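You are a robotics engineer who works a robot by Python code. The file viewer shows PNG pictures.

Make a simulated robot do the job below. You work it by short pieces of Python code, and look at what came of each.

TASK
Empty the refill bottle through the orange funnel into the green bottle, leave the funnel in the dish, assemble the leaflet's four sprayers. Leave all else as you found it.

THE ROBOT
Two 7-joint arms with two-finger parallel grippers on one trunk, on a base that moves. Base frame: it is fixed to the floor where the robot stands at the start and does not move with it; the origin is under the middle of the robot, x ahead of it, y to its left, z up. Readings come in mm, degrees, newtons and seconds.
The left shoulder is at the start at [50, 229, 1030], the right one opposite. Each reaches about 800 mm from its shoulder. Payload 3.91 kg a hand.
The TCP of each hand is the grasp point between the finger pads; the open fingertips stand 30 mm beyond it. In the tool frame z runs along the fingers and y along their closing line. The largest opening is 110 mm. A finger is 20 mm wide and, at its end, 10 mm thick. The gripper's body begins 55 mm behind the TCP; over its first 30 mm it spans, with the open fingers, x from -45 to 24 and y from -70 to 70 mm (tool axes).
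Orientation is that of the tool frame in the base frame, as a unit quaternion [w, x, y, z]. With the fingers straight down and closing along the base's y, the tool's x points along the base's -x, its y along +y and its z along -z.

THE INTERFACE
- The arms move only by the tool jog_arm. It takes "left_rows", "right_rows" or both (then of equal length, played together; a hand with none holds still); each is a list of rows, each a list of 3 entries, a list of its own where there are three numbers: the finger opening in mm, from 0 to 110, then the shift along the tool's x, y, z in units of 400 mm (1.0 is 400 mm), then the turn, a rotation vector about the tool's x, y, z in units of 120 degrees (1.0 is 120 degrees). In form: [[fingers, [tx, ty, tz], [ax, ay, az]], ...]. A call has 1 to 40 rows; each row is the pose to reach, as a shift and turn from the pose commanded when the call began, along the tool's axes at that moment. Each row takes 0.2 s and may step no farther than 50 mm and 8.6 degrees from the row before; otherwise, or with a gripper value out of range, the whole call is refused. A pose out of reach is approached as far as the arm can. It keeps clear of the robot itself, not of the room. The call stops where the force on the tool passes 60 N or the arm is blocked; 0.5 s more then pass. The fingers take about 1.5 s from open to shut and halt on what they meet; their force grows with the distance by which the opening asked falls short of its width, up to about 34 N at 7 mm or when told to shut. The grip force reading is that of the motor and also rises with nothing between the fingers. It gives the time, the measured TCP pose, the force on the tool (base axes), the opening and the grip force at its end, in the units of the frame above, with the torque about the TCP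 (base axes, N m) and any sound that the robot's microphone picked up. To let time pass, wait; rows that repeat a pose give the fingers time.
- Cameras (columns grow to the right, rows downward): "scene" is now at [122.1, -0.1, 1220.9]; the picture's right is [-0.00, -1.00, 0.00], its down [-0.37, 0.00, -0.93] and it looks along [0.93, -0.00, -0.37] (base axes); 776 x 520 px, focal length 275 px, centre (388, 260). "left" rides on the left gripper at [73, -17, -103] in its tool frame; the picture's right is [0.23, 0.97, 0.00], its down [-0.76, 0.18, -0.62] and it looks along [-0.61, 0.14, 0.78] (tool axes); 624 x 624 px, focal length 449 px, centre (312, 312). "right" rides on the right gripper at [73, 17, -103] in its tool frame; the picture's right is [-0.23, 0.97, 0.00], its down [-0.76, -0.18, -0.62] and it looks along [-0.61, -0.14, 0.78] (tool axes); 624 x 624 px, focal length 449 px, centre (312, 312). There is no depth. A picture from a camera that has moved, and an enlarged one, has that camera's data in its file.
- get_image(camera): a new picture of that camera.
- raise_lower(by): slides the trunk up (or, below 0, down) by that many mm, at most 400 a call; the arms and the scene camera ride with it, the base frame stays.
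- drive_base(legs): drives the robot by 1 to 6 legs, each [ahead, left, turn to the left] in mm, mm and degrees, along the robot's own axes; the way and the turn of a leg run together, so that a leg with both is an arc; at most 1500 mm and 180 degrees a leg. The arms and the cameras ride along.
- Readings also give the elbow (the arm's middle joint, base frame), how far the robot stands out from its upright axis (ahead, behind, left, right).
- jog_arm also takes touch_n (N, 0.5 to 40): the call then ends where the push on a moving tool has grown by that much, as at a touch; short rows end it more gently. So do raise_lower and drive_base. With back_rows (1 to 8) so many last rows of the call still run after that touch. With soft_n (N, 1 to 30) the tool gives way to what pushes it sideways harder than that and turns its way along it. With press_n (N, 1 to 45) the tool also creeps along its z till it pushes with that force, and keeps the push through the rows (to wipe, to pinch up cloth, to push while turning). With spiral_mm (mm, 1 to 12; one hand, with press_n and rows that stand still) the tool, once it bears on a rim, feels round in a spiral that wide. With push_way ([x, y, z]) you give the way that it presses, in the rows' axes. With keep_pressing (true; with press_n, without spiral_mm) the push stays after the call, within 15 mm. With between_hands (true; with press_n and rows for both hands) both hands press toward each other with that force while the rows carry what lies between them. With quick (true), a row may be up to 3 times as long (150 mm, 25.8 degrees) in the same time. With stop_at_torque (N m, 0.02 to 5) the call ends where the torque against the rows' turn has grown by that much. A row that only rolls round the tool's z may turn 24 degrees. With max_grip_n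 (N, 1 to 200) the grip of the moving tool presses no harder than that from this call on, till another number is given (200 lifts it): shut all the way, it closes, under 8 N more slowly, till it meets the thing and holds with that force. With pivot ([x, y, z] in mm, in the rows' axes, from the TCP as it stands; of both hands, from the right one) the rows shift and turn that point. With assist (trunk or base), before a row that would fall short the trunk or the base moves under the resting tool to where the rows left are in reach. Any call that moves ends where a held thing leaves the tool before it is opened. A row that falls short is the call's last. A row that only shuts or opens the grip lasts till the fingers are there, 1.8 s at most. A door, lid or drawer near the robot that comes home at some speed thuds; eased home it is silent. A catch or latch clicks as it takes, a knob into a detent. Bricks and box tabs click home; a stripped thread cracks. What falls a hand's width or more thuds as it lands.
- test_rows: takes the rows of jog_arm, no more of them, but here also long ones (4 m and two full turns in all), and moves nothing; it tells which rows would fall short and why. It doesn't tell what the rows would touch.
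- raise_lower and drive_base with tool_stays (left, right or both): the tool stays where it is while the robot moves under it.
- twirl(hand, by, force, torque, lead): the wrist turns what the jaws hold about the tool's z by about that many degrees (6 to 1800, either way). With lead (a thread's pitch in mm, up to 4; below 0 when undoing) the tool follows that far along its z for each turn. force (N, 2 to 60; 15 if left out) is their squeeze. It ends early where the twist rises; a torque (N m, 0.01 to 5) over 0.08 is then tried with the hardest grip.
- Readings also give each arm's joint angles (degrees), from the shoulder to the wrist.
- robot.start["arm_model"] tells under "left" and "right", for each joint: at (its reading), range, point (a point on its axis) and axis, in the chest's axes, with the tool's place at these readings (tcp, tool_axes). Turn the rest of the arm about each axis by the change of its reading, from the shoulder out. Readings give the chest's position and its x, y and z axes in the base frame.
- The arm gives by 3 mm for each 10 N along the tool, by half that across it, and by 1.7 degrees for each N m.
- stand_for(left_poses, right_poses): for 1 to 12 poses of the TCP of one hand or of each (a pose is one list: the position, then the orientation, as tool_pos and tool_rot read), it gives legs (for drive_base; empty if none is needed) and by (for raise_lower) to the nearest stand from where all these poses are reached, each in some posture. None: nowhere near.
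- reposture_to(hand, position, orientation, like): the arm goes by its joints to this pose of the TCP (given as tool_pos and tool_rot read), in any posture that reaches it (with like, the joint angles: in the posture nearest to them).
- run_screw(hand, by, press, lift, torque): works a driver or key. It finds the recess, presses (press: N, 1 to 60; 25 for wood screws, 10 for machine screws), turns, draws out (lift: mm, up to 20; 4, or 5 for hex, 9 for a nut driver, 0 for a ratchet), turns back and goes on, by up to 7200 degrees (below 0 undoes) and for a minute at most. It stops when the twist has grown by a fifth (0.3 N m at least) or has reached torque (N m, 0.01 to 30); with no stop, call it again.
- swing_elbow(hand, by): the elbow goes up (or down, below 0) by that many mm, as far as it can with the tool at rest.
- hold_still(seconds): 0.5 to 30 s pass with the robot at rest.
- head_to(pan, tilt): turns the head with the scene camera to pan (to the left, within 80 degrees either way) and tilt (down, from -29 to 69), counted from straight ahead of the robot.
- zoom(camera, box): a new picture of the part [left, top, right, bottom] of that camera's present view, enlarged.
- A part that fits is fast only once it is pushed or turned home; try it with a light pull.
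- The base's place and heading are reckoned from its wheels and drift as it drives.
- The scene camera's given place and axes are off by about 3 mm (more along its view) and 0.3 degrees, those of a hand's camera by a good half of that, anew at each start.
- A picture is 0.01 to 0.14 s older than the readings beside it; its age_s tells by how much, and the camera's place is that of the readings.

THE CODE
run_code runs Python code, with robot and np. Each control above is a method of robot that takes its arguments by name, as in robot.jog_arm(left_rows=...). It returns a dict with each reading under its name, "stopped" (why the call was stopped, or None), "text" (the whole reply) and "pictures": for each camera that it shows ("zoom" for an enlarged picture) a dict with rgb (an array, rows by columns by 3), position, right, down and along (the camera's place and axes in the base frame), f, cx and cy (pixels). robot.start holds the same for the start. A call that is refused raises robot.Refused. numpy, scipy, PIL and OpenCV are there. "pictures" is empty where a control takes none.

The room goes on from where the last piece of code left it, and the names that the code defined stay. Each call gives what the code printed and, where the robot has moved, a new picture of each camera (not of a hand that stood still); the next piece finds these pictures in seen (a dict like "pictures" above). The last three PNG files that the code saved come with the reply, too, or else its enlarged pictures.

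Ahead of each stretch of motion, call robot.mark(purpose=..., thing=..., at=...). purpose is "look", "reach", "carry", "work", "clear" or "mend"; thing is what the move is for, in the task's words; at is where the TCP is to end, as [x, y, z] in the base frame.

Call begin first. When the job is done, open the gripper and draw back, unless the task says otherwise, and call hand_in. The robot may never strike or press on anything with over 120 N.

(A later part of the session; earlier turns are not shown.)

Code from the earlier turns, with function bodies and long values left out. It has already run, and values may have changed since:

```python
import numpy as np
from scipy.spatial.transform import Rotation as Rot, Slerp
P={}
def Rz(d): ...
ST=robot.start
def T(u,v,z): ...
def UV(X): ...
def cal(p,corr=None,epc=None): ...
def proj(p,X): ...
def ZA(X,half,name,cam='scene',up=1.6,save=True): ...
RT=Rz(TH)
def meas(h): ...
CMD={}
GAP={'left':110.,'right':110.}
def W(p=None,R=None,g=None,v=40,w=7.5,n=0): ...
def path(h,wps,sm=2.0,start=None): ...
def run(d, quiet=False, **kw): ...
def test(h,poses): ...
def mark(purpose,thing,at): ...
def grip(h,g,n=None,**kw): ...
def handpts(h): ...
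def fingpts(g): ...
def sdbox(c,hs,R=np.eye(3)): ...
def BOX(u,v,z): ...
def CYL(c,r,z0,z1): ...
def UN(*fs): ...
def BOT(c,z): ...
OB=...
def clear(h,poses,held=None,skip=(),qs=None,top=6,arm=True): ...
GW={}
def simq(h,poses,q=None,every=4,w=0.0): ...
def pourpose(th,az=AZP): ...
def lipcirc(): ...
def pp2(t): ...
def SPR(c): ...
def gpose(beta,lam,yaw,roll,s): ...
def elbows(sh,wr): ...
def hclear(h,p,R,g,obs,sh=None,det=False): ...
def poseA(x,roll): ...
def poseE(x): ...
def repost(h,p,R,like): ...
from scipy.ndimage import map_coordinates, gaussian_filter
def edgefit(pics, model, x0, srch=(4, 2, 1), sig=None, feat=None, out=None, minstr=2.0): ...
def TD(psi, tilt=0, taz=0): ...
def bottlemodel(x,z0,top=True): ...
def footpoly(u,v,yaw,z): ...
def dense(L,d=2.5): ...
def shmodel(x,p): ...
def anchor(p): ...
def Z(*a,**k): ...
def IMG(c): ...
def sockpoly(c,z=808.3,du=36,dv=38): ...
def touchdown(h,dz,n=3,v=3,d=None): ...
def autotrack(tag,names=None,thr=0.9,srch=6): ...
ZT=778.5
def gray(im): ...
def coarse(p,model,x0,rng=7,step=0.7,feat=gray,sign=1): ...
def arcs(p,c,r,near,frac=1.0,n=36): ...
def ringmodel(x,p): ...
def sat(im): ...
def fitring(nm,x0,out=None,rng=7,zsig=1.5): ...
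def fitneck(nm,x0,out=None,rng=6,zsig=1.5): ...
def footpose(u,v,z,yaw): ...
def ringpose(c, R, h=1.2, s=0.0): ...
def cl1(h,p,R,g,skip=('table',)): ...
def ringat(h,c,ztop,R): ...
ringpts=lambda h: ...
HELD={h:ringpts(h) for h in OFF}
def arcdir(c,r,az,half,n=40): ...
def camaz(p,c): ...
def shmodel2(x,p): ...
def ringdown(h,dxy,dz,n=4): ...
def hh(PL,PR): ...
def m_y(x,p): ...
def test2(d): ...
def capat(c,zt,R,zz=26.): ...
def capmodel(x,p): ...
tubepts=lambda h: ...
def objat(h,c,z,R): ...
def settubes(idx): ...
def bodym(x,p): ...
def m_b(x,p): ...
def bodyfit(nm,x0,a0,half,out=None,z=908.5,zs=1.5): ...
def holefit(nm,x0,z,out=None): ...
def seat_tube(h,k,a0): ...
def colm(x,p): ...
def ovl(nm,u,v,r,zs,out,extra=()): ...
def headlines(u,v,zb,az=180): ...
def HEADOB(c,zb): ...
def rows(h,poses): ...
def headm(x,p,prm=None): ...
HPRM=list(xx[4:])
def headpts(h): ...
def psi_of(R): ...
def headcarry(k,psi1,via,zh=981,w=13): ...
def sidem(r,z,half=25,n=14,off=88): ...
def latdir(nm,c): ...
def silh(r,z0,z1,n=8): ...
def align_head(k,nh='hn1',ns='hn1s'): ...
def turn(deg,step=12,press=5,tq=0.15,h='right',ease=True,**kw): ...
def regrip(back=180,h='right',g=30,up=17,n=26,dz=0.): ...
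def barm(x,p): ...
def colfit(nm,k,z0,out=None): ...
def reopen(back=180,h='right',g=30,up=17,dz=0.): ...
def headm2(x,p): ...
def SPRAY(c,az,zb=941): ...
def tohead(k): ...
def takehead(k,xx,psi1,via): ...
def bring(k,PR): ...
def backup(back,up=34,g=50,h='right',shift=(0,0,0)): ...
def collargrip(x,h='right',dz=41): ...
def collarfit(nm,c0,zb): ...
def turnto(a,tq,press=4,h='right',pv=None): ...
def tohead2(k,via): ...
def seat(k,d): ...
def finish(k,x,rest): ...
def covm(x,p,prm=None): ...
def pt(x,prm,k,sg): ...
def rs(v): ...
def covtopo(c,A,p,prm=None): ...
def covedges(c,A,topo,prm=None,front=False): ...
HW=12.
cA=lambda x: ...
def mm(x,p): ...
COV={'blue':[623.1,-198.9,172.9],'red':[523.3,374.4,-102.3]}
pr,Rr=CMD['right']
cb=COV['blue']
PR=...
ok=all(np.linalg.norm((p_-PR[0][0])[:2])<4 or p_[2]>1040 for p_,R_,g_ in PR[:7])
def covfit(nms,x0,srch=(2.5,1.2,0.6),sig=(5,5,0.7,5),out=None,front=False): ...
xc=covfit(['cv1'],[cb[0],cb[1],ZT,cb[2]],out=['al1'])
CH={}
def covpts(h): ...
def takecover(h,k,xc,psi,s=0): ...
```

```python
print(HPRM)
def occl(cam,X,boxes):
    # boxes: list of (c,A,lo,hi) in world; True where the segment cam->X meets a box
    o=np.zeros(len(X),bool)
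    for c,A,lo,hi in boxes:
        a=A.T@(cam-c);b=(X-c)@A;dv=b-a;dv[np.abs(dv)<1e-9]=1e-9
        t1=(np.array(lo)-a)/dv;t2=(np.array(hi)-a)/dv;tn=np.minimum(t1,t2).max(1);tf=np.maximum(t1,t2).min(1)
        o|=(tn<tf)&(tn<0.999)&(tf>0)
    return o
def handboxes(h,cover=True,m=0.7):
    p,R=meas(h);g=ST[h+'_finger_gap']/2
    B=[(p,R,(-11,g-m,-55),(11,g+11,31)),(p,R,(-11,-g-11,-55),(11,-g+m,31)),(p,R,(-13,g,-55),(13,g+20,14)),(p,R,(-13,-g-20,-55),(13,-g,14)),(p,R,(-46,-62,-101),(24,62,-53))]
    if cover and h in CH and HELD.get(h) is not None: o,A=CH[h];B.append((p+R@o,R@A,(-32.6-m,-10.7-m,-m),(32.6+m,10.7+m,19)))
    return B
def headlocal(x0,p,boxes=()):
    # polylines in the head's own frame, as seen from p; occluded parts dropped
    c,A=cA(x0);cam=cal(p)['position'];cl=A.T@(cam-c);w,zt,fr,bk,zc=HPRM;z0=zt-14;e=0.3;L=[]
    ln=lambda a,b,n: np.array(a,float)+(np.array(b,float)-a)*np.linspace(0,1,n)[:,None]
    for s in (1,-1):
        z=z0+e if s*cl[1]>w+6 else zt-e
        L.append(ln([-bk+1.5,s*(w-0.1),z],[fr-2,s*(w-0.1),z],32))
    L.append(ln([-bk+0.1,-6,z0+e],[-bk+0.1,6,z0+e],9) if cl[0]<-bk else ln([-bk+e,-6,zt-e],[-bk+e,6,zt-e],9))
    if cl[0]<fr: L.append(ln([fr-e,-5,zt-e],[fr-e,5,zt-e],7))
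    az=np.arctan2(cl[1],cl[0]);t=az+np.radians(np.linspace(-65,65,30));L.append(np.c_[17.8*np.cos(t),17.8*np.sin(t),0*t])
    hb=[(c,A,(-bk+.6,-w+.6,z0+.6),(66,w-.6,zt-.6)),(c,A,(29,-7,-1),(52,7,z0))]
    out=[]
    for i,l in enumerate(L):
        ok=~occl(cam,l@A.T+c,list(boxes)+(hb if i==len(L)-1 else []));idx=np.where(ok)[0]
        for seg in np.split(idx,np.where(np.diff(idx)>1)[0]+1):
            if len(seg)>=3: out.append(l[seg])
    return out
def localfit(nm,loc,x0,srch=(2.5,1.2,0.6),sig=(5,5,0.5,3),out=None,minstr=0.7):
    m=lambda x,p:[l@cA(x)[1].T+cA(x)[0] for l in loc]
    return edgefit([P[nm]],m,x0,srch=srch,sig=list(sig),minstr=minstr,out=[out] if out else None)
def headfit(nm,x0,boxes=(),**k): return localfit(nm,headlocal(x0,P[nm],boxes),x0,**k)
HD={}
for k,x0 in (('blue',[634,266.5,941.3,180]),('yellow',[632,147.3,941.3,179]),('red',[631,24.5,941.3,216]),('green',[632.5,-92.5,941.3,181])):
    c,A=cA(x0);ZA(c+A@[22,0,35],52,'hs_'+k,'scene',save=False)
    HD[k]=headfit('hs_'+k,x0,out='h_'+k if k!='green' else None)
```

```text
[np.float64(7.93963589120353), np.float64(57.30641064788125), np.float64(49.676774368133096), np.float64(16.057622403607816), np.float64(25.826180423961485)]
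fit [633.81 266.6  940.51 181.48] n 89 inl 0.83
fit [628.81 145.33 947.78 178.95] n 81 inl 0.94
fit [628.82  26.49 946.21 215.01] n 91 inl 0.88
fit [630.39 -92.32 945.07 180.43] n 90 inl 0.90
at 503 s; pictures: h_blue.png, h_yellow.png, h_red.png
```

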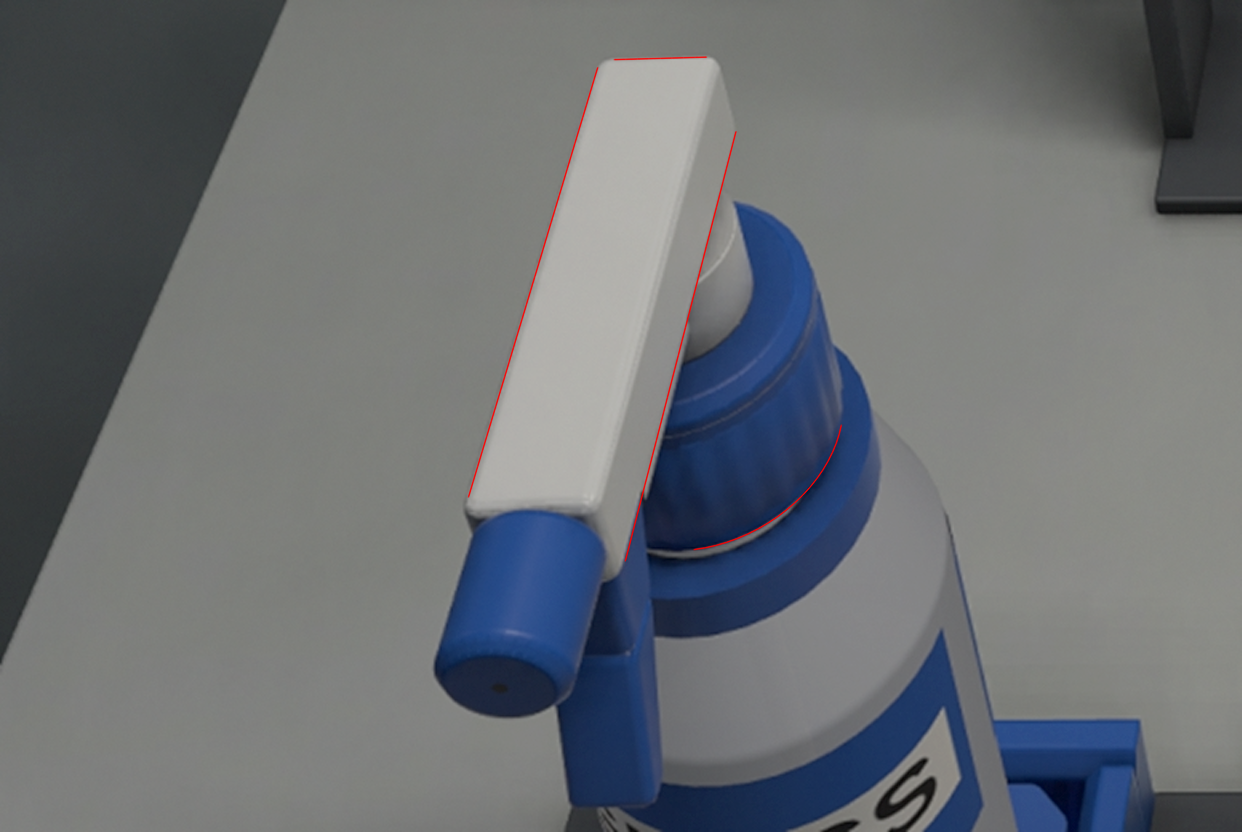

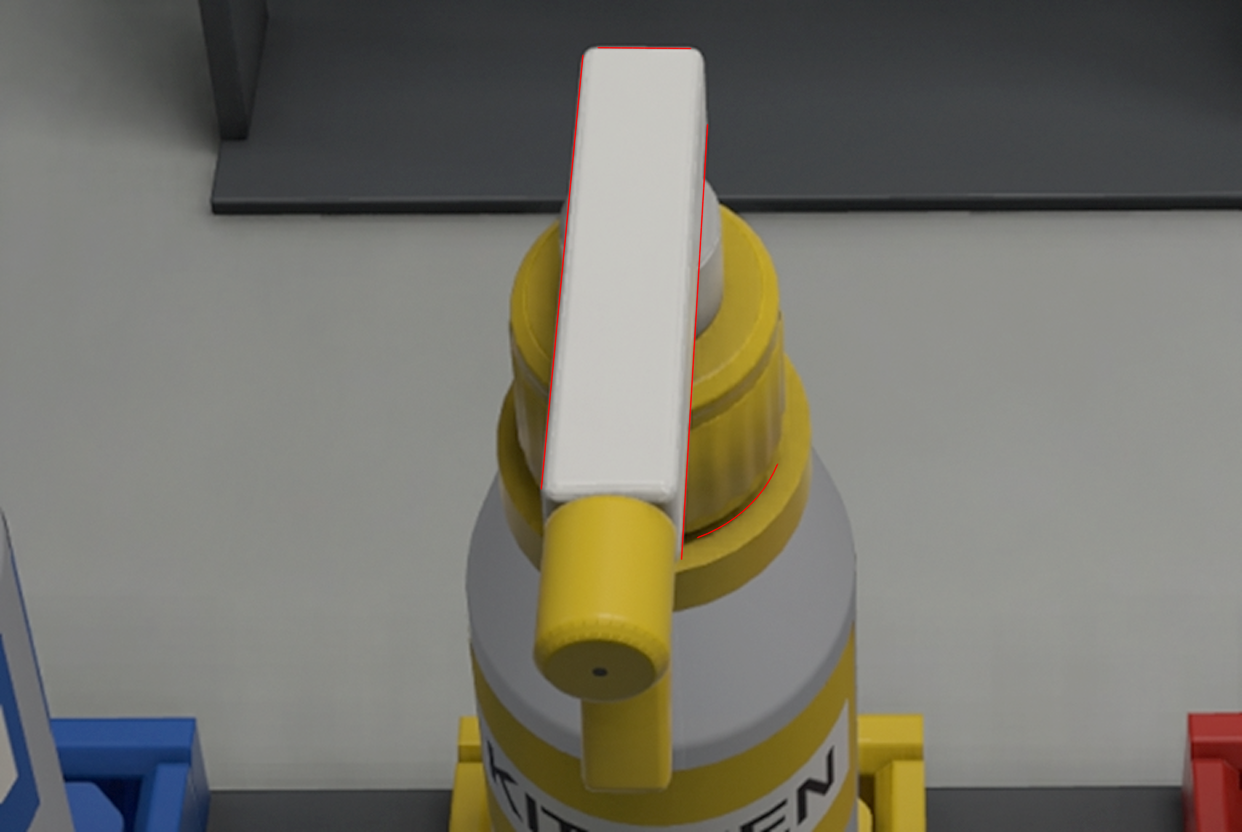

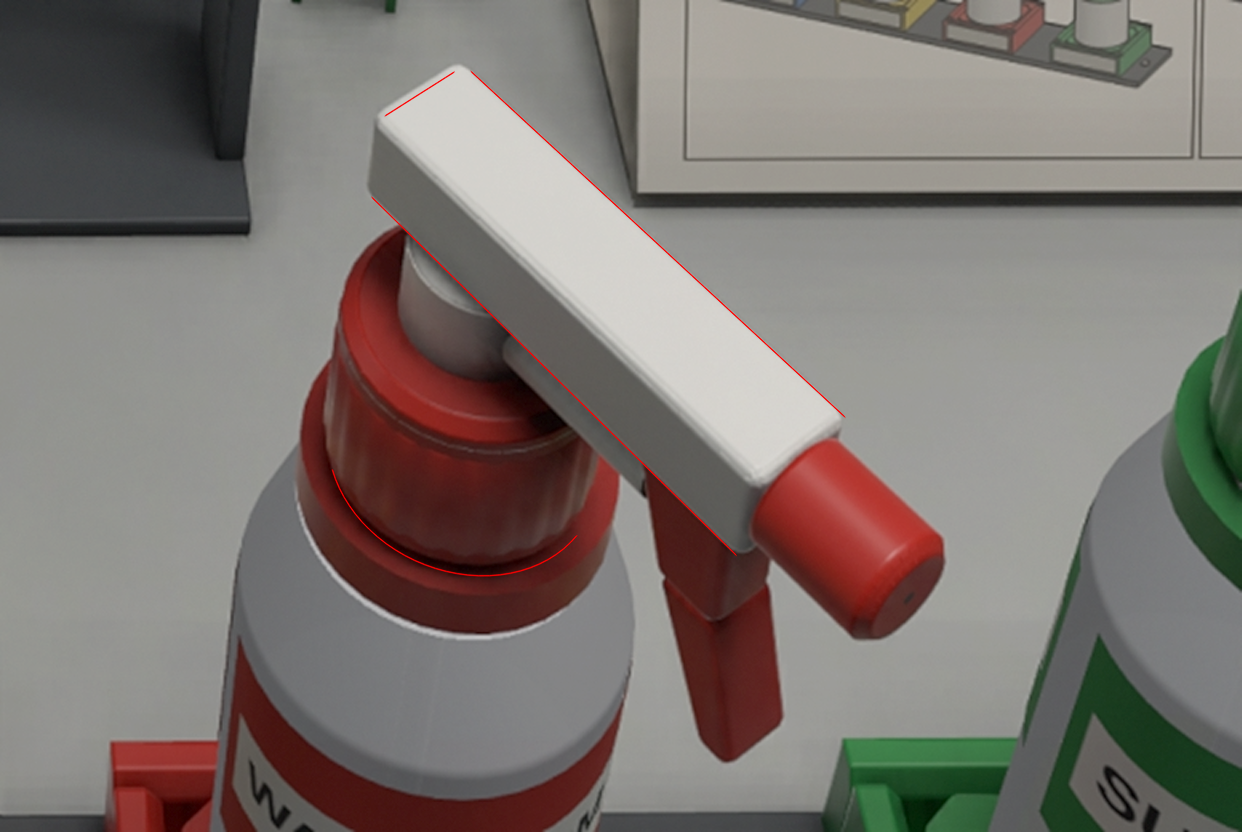

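```python
X0={'blue':[634,266.5,941.3,181],'yellow':[632,146,941.3,179],'red':[631,24.5,941.3,215],'green':[632.5,-92.5,941.3,180.5]}
HPRM=[8.15,57.4,47.5,16.1,25.8]
for k in X0:
    HD[k]=headfit('hs_'+k,X0[k],sig=(5,5,0.01,3),out='h_'+k if k in('red','green') else None)
def covtarget(h,xh,lift,s=14.0):
    c,A=cA(xh);o,B=CH[h];R=A@B.T;return c+A@[s,0,57.3-HW+lift]-R@o,R
pe,Re=covtarget('right',HD['blue'],HW+14)
pr,Rr=CMD['right']
PR=path('right',[W(pr+[0,0,14],v=12),W(pr+T(0,-4,0)+[0,0,215],v=38),W(T(620,-165,1075),v=40),W(T(620,235,1075),R=Re,v=46),W(pe+[0,0,10],v=25),W(pe,v=10)],sm=2.5)
print(len(PR),UV(pe));clear('right',PR[2:],held=HELD['right'],skip=('table',));test('right',PR)
```

```text
fit [633.19 266.03 941.3  181.57] n 87 inl 0.78
fit [632.68 145.79 941.3  178.87] n 74 inl 0.96
fit [632.57  25.37 941.3  214.98] n 96 inl 0.85
fit [632.86 -94.2  941.3  180.55] n 93 inl 0.77
22 [ 619.6   265.37 1045.79]
clear: [(14, 'held-blue', 19), (17, 'fing-blue', 19), (20, 'hand-green', 0), (43, 'held-green', 8), (43, 'held-red', 11), (43, 'held-yellow', 13)] q end [ 89. -13. -84.  69. -93.  95.  80.]
test: every row is in reach
at 505 s; pictures: scene, h_red.png, h_green.png
```

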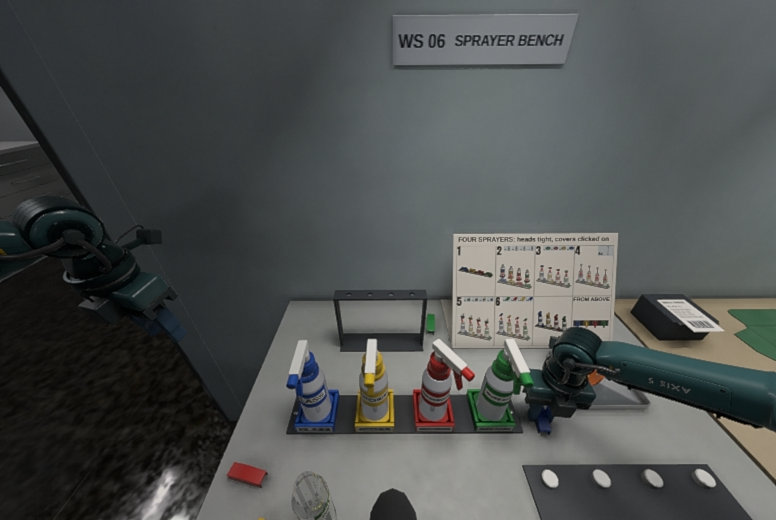

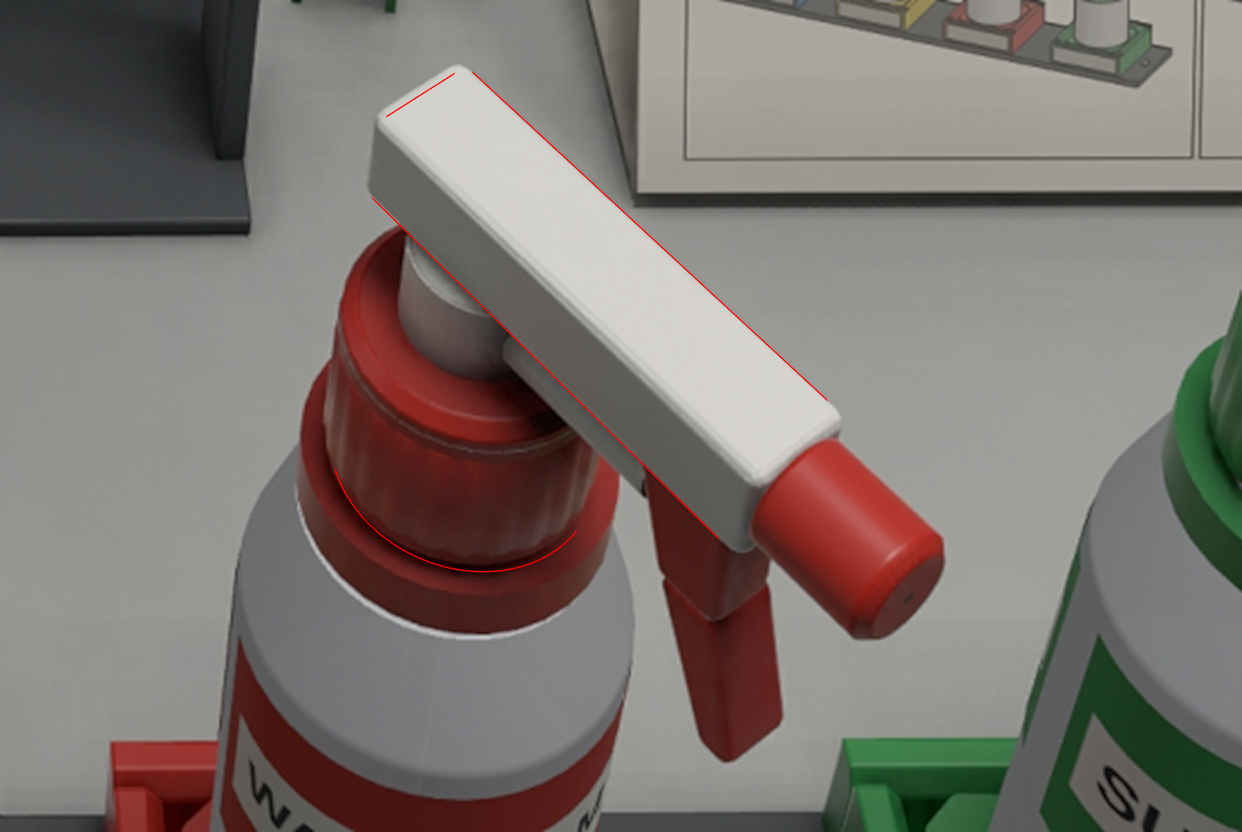

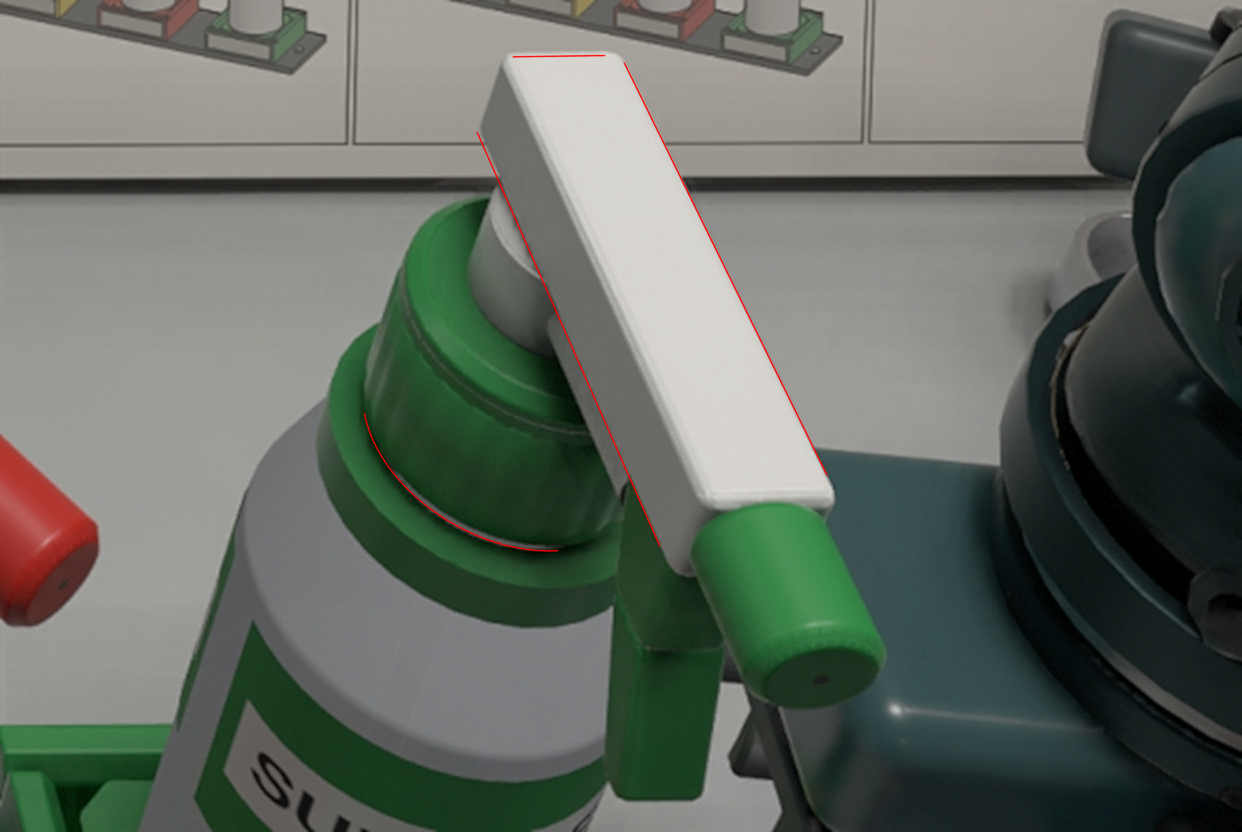

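```python
mark('carry','blue cover',pe)
r=run({'right':PR})
def covnow(h):
    p,R=meas(h);o,B=CH[h];c=UV(p+R@o);A=RT.T@R@B
    return np.r_[c,np.degrees(np.arctan2(A[1,0],A[0,0]))%360]
def covlook(h,k):
    c,A=cA(HD[k]);ZA(c+A@[0,0,55],42,'pl_h',h);ZA(c+A@[22,0,62],48,'pl_s','scene');print('cover',covnow(h).round(2))
covlook('right','blue')
```

```text
right world [ 619.5  266.8 1046. ] err [-0.1  1.4  0.2] ang 0.2
t 510.3 stopped None ["right joints allow a turn about the tool's z of: [90.0, -250.0]"] chest [192.0, 137.4, 1213.5]
  right uvz [ 617.8  267.4 1046. ] F [-1.  -0.6 -0.5] M [ 0.02 -0.02 -0.01] gap 20.5 grip 34.5 q [90, -13, -85, 69, -92, 95, 80] elb [ 552.  -25. 1212.]
cover [ 619.17  266.84 1012.86  181.53]
at 512 s; pictures: scene, right, pl_h.png, pl_s.png
```

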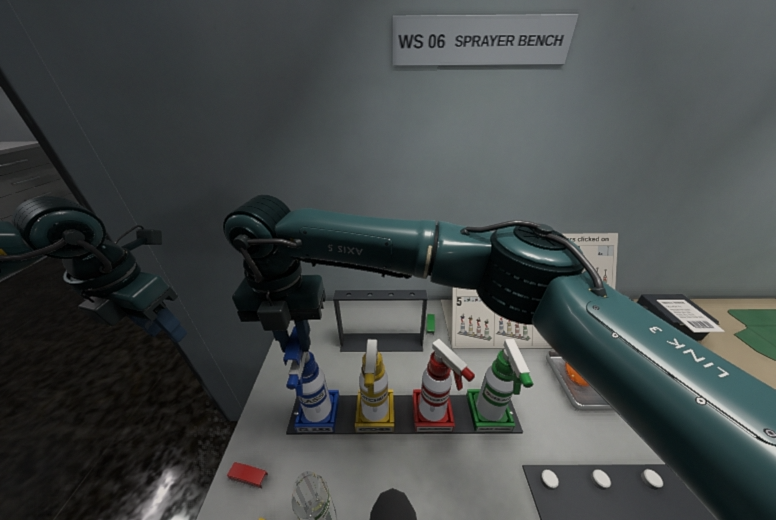

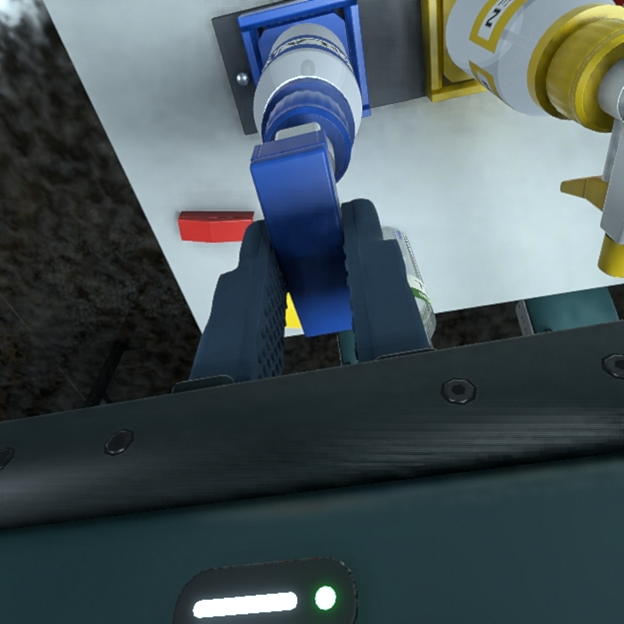

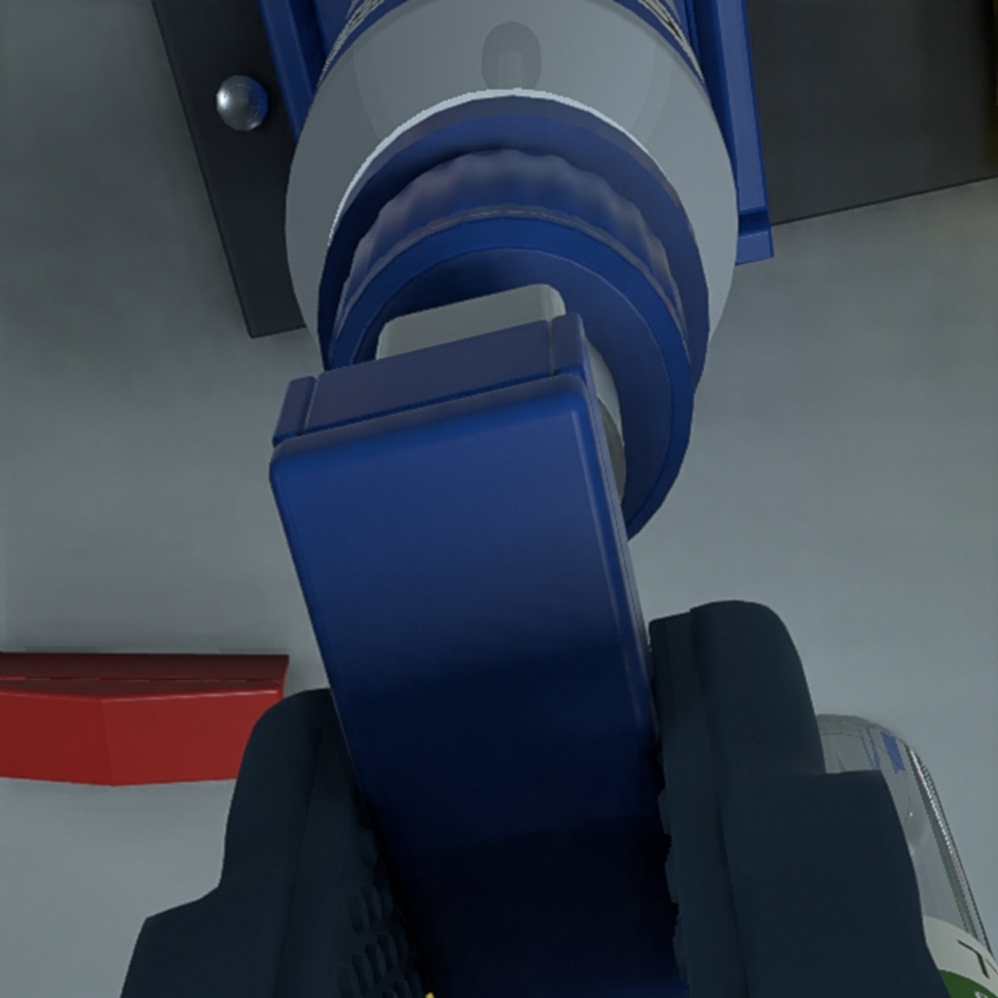

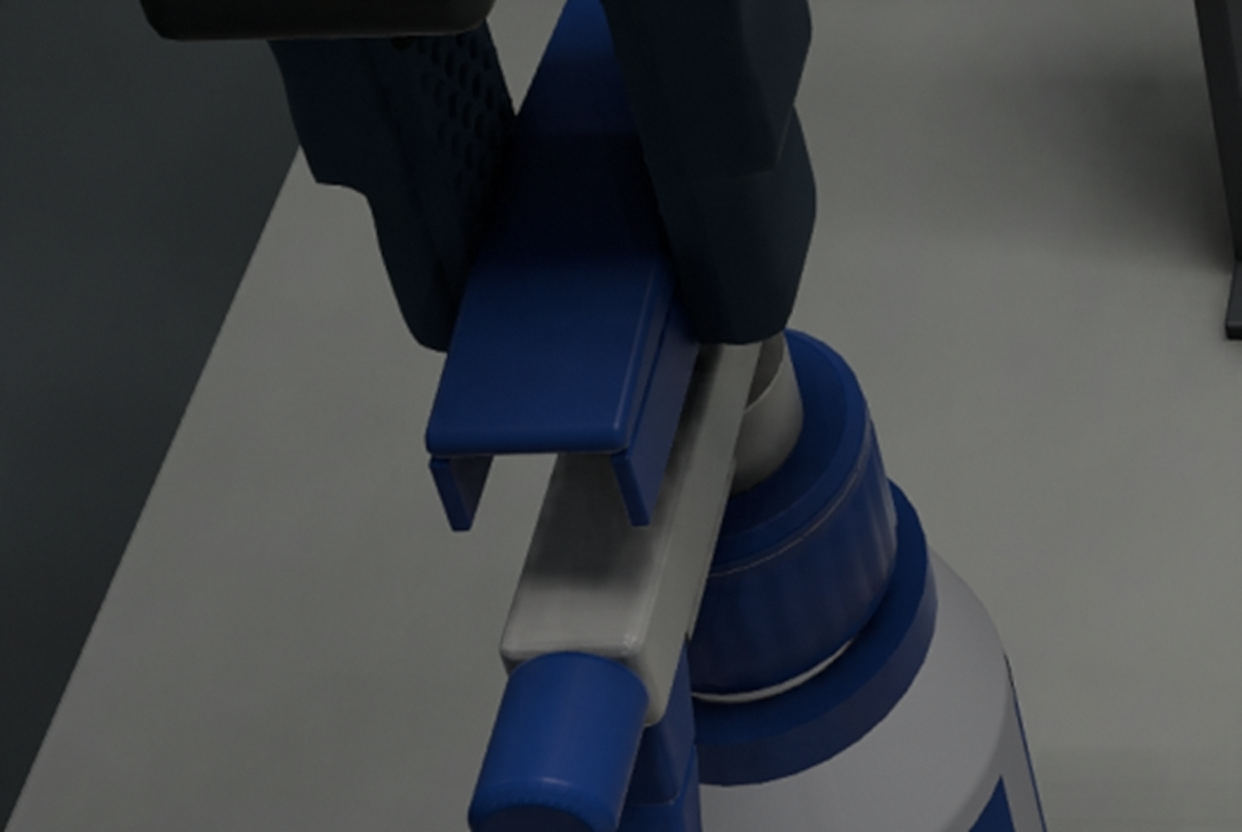

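```python
def dropocc(L,c,A,cam,boxes):
    out=[]
    for l in L:
        ok=~occl(cam,l@A.T+c,list(boxes));idx=np.where(ok)[0]
        for seg in np.split(idx,np.where(np.diff(idx)>1)[0]+1):
            if len(seg)>=3: out.append(l[seg])
    return out
def headlocal(x0,p,boxes=(),body=False):
    c,A=cA(x0);cam=cal(p)['position'];cl=A.T@(cam-c);w,zt,fr,bk,zc=HPRM;z0=zt-14;e=0.3;L=[]
    ln=lambda a,b,n: np.array(a,float)+(np.array(b,float)-a)*np.linspace(0,1,n)[:,None]
    for s in (1,-1):
        z=z0+e if s*cl[1]>w+6 else zt-e
        L.append(ln([-bk+1.5,s*(w-0.1),z],[fr-2,s*(w-0.1),z],32))
    if cl[0]<-bk:
        L.append(ln([-bk+0.1,-6,z0+e],[-bk+0.1,6,z0+e],13))
        s=-np.sign(cl[1]);L.append(ln([-bk+0.3,s*(w-0.1),z0+1.5],[-bk+0.3,s*(w-0.1),zt-1.5],10))
    else: L.append(ln([-bk+e,-6,zt-e],[-bk+e,6,zt-e],9))
    if cl[0]<fr: L.append(ln([fr-e,-5,zt-e],[fr-e,5,zt-e],7))
    out=dropocc(L,c,A,cam,boxes)
    if body:
        az=np.arctan2(cl[1],cl[0]);B=[]
        for s in (1,-1):
            t=az+s*np.radians(np.linspace(55,92,10));B.append(np.c_[27.4*np.cos(t),27.4*np.sin(t),0*t+909-941.3])
        out+=dropocc(B,c,A,cam,list(boxes)+[(c,A,(-bk,-w,z0),(66,w,zt)),(c,A,(29,-7,-1),(52,7,z0))])
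    return out
def covlocal(x0,p,boxes=()):
    c,A=cA(x0);tp=covtopo(c,A,p);L=covedges(np.zeros(3),np.eye(3),tp,front=True)
    if tp[0][0]:
        for s in (1,-1): L.append(np.c_[[32.6]*3,s*np.linspace(8.9,10.4,3),[0.1]*3]);L.append(np.c_[[32.5]*6,[s*8.7]*6,np.linspace(1.5,10,6)])
    return dropocc(L,c,A,cal(p)['position'],boxes)
def covalign(h,k,outs=('a1','a2','a3')):
    xc=covnow(h);B=handboxes(h);B0=handboxes(h,cover=False);x0=HD[k].copy()
    hh_=localfit('pl_h',headlocal(x0,P['pl_h'],B,body=True),x0,sig=(5,5,0.01,0.05),out=outs[0])
    cs=localfit('pl_s',covlocal(xc,P['pl_s'],B0),xc,sig=(5,5,0.01,0.5),out=outs[1])
    hs=localfit('pl_s',headlocal(x0,P['pl_s'],B),x0,sig=(5,5,0.01,0.5),out=outs[2])
    def rel(hd,cv):
        A=Rz(hd[3]);return np.r_[(A.T@(np.r_[cv[:2],0]-np.r_[hd[:2],0]))[:2],(cv[3]-hd[3]+180)%360-180]
    print('cover in head frame (along, left, yaw): hand',rel(hh_,xc).round(2),'scene',rel(hs,cs).round(2),'gap z %.1f'%(xc[2]-x0[2]-57.3))
    return xc,hh_,cs,hs
al=covalign('right','blue')
```

```text
fit [633.74 266.22 941.3  181.57] n 33 inl 0.61
fit [ 621.54  266.61 1012.86  181.53] n 34 inl 0.88
fit [633.19 265.93 941.3  181.59] n 26 inl 0.46
cover in head frame (along, left, yaw): hand [14.54 -1.07 -0.04] scene [11.63 -1.   -0.07] gap z 14.3
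at 515 s; pictures: a1.png, a2.png, a3.png
```

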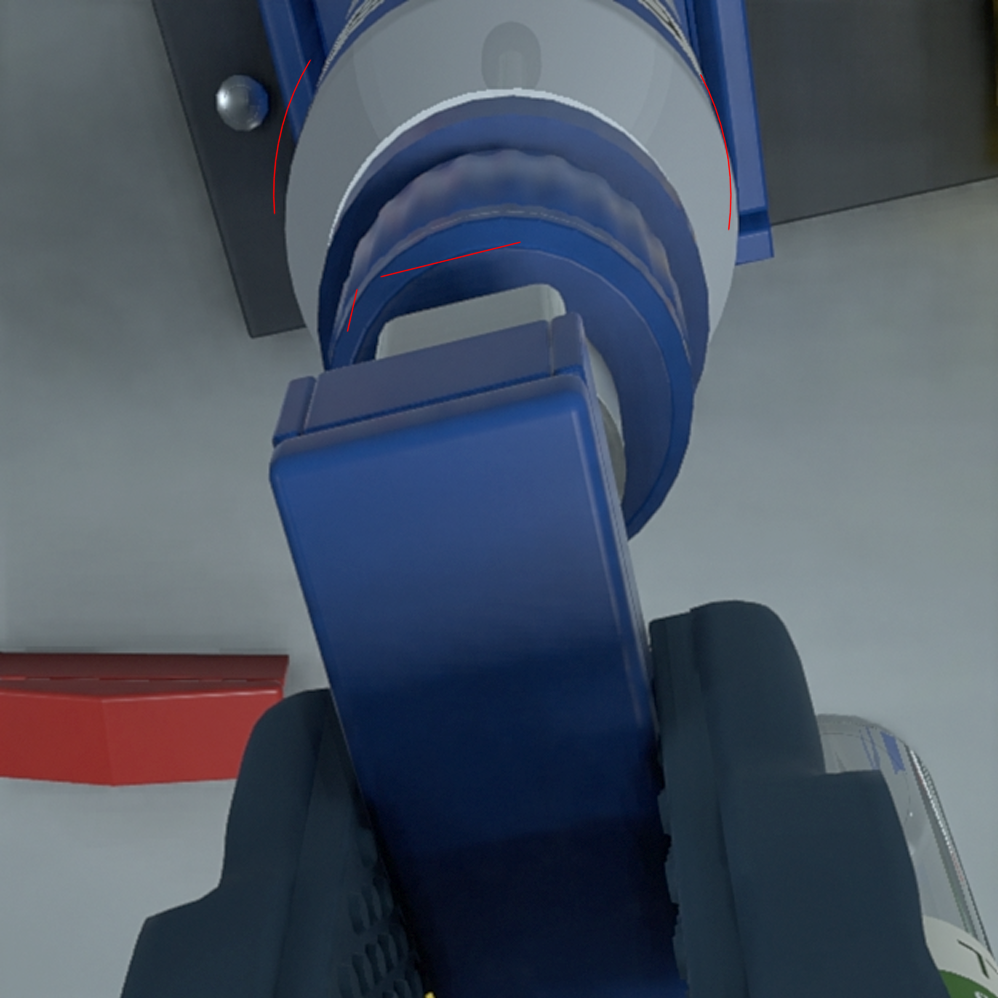

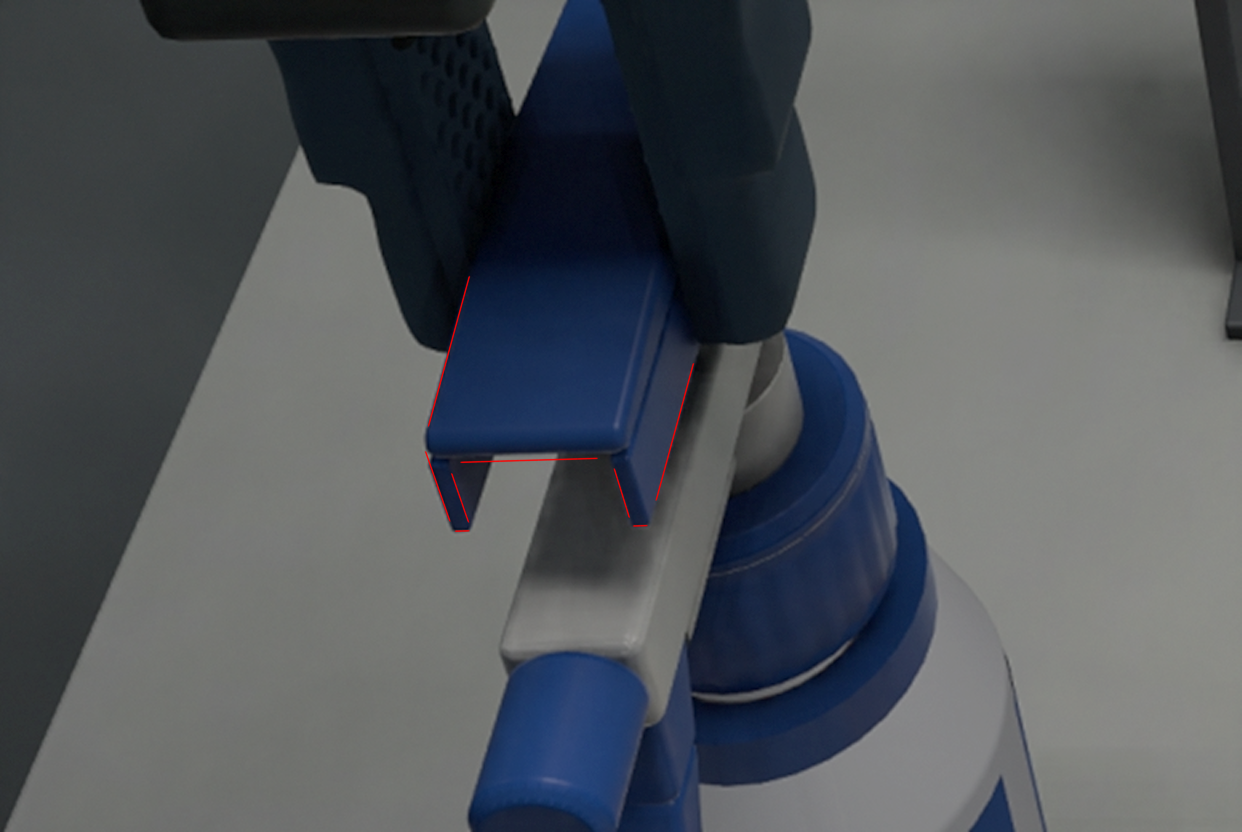

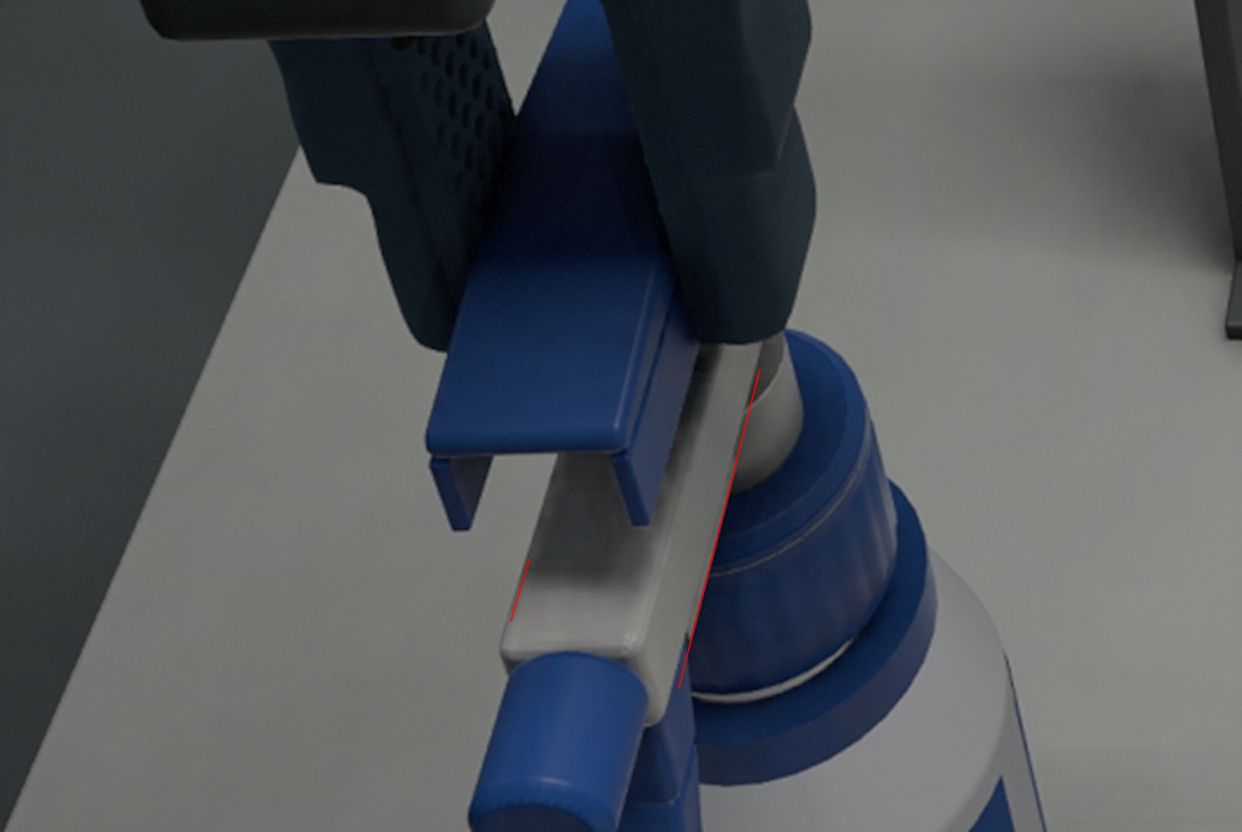

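```python
def gridsearch(nm,loc,x0,rng=6,step=0.4):
    p=P[nm];im=gaussian_filter(p['rgb'].astype(np.float32),(2,2,0));c,A=cA(x0);L=[l@A.T+c for l in loc]
    X=np.vstack([l[:-1]*.5+l[1:]*.5 for l in L]);D=np.vstack([np.diff(proj(p,l),axis=0) for l in L]);n=np.stack([D[:,1],-D[:,0]],1);n/=np.linalg.norm(n,axis=1)[:,None]
    bst=(-1,0,0)
    for a in np.arange(-rng,rng+.01,step):
        for b in np.arange(-rng,rng+.01,step):
            uv=proj(p,X+T(a,b,0))-.5
            g=np.linalg.norm([map_coordinates(im[...,k],(uv+3*n).T[::-1],order=1,mode='nearest')-map_coordinates(im[...,k],(uv-3*n).T[::-1],order=1,mode='nearest') for k in range(3)],axis=0)
            s=np.tanh(g/60).mean()
            if s>bst[0]: bst=(s,a,b)
    x=np.array(x0,float);x[:2]+=bst[1:];return x
HPRM=[8.0,57.3,47.5,16.1,25.8];HW=12.8
def covalign(h,k,outs=('a1','a2','a3')):
    xc=covnow(h);B=handboxes(h);B0=handboxes(h,cover=False);x0=HD[k].copy()
    x1=gridsearch('pl_h',headlocal(x0,P['pl_h'],B,body=True),x0)
    hh_=localfit('pl_h',headlocal(x1,P['pl_h'],B,body=True),x1,srch=(1,0.6),sig=(5,5,0.01,0.05),out=outs[0])
    x2=gridsearch('pl_s',covlocal(xc,P['pl_s'],B0),xc,5)
    cs=localfit('pl_s',covlocal(x2,P['pl_s'],B0),x2,srch=(1,0.6),sig=(5,5,0.01,0.5),out=outs[1])
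    hs=localfit('pl_s',headlocal(x0,P['pl_s'],B),x0,srch=(1,0.6),sig=(0.3,5,0.01,0.2),out=outs[2])
    def rel(hd,cv):
        A=Rz(hd[3]);return np.r_[(A.T@(np.r_[cv[:2],0]-np.r_[hd[:2],0]))[:2],(cv[3]-hd[3]+180)%360-180]
    a,b=rel(hh_,xc),rel(hs,cs)
    print('cover in head frame (along, left, yaw): hand',a.round(2),'scene',b.round(2),'gap z %.1f'%(xc[2]-x0[2]-57.3))
    return a,b
HD['blue']=headfit('hs_blue',HD['blue'],sig=(5,5,0.01,3))
al=covalign('right','blue')
```

```text
fit [633.15 266.22 941.3  181.55] n 70 inl 0.79
fit [630.25 265.82 941.3  181.55] n 30 inl 1.00
fit [ 621.56  266.67 1012.86  181.63] n 36 inl 1.00
fit [633.15 266.4  941.3  181.28] n 18 inl 0.83
cover in head frame (along, left, yaw): hand [11.04 -1.38 -0.02] scene [11.58 -0.53  0.35] gap z 14.3
at 517 s; pictures: a1.png, a2.png, a3.png
```

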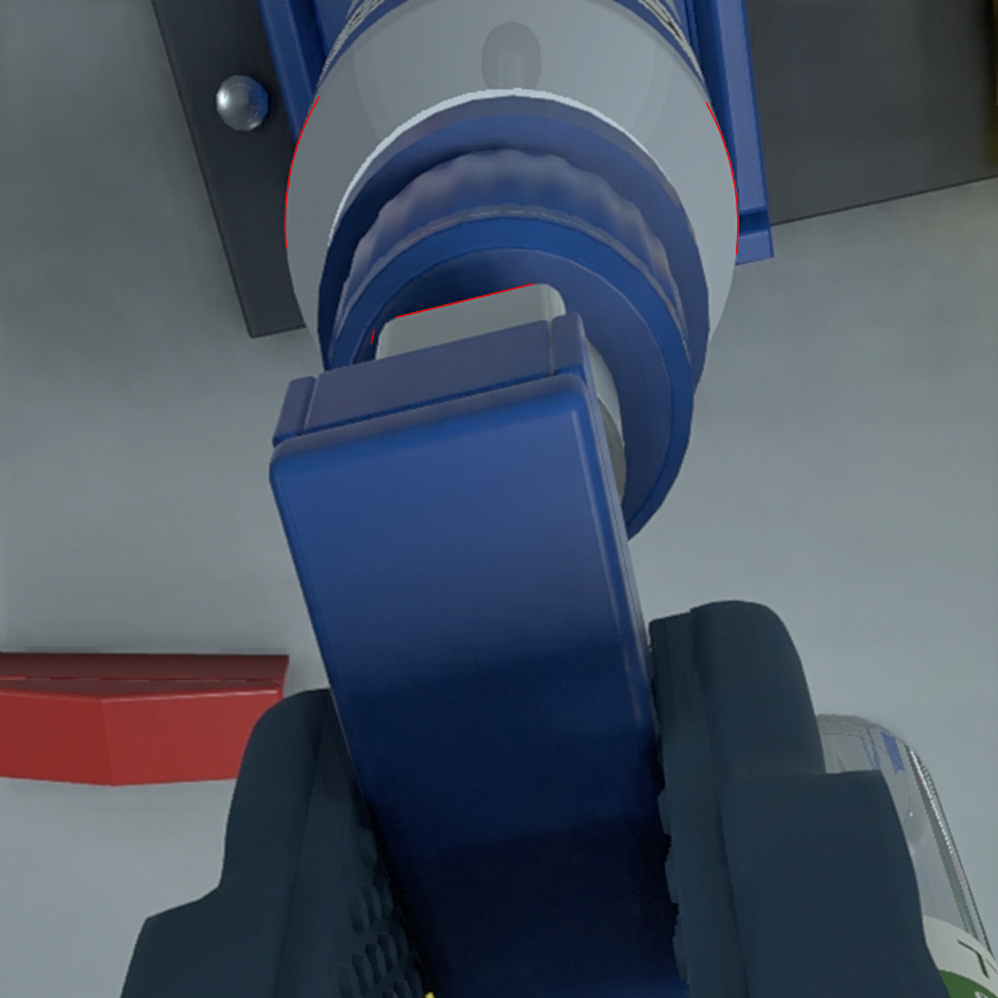

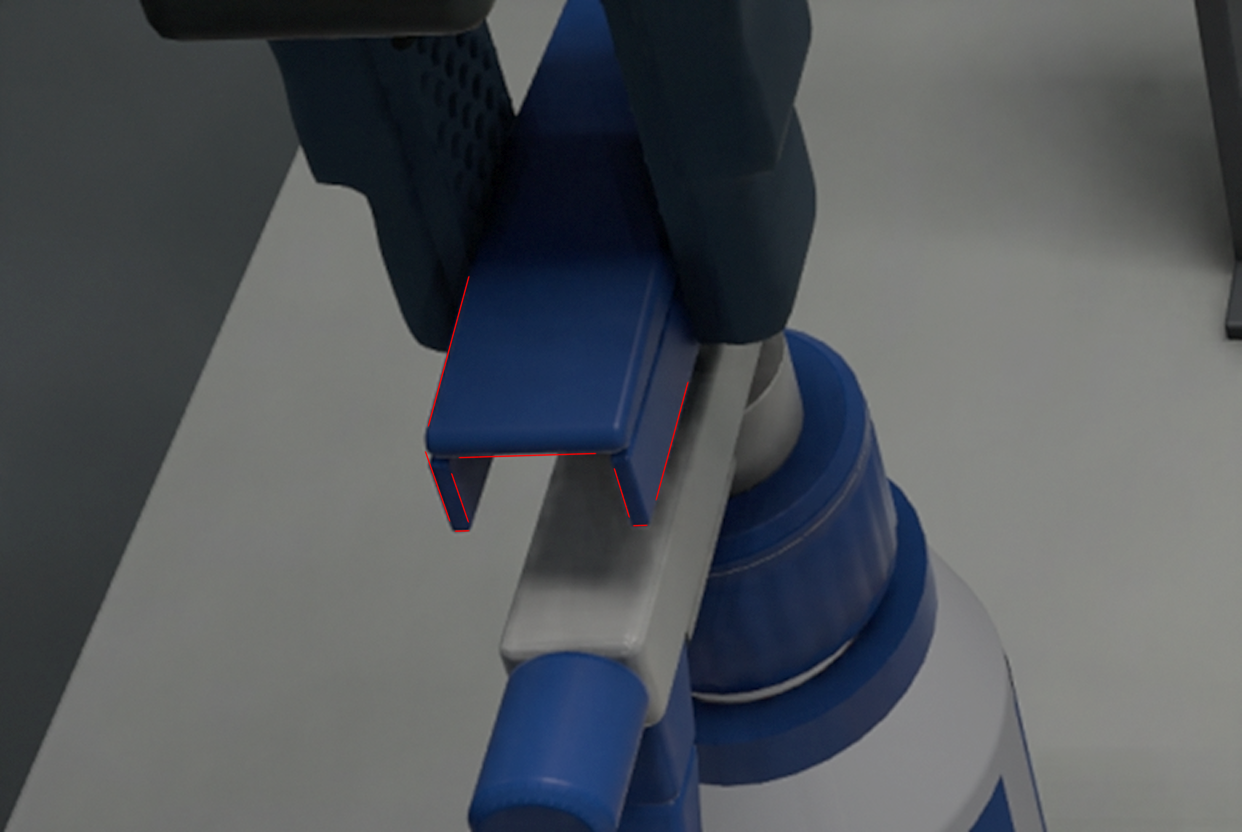

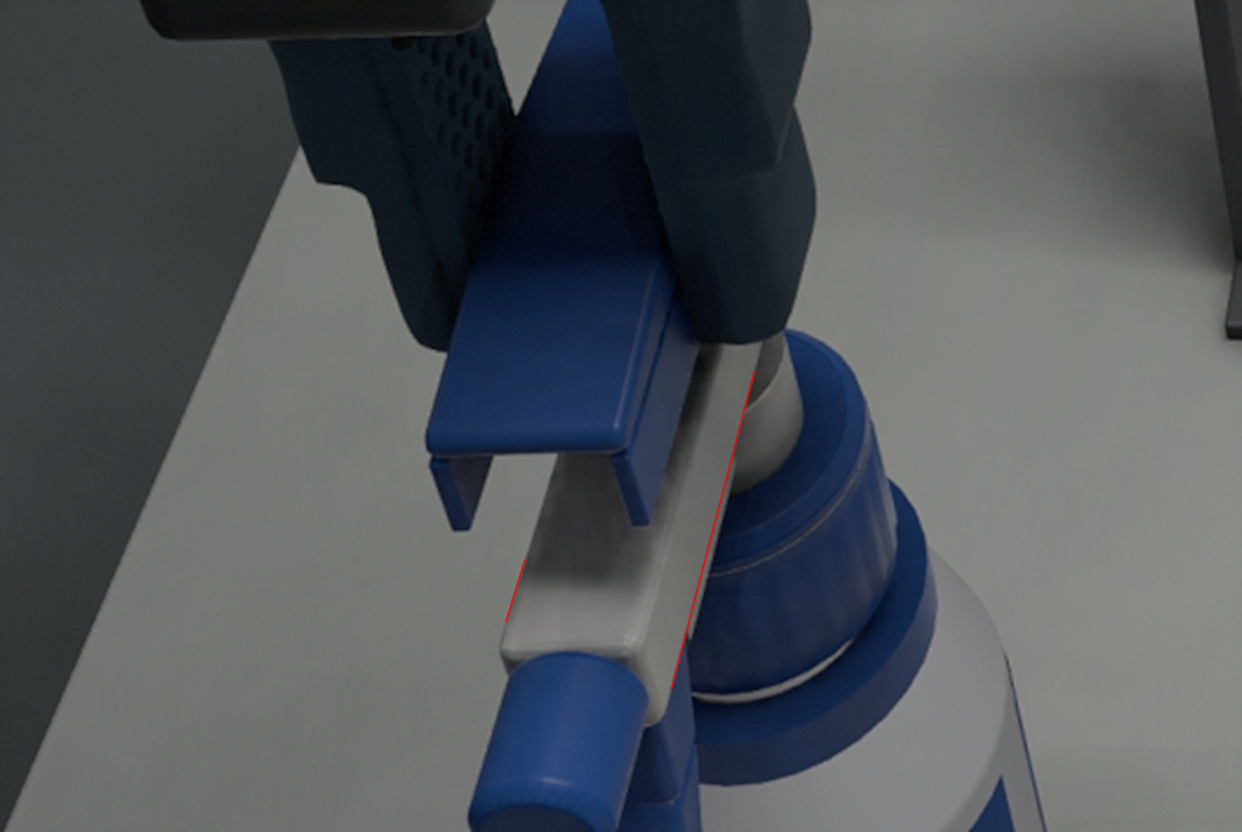

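```python
def covlower(h,k,rel,s=13.6,extra=1.5,tn=4):
    p,R=meas(h);xc=covnow(h);A=RT@Rz(xc[3]-rel[2]);o,B=CH[h]
    c=T(*xc[:3])+A@[s-rel[0],-rel[1],0];R2=A@B.T;p2=c-R2@o;gap=xc[2]-HD[k][2]-57.3
    mark('carry',k+' cover',p2-[0,0,gap+HW])
    r=run({h:path(h,[W(p2-[0,0,gap*0.45],R=R2,v=3.2),W(p2-[0,0,gap+HW+extra],v=3)],sm=1)},touch_n=tn)
    x=covnow(h);print('cover',x.round(2),'above seat %.1f'%(x[2]-(HD[k][2]+57.3-HW)));covlook(h,k);return r
r=covlower('right','blue',[11.25,-1.0,0.8])
```

```text
right world [ 616.5  266.3 1021.3] err [-0.8  0.7  3.8] ang 0.3
t 522.1 stopped stopped in row 11 (right hand): the force on the tool changed by as much as was asked; the commanded pose now lies on the row's line, as far along as the tool got ["right joints allow a turn about the tool's z of: [90.0, -250.0]", 'heard: snap', "stopped in row 11 (right hand): the force on the tool changed by as much as was asked; the commanded pose now lies on the row's line, as far along as the tool got"] chest [191.9, 137.3, 1213.4]
  right uvz [ 614.3  265.2 1021.8] F [ 0.5 -0.4  0.6] M [ 0.09 -0.04 -0.03] gap 20.5 grip 33.7 q [87, -12, -87, 70, -94, 92, 81] elb [ 555.  -27. 1201.]
cover [616.07 266.47 988.09 180.95] above seat 2.3
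cover [616.08 266.52 988.09 180.95]
at 524 s; pictures: scene, right, pl_h.png, pl_s.png
```

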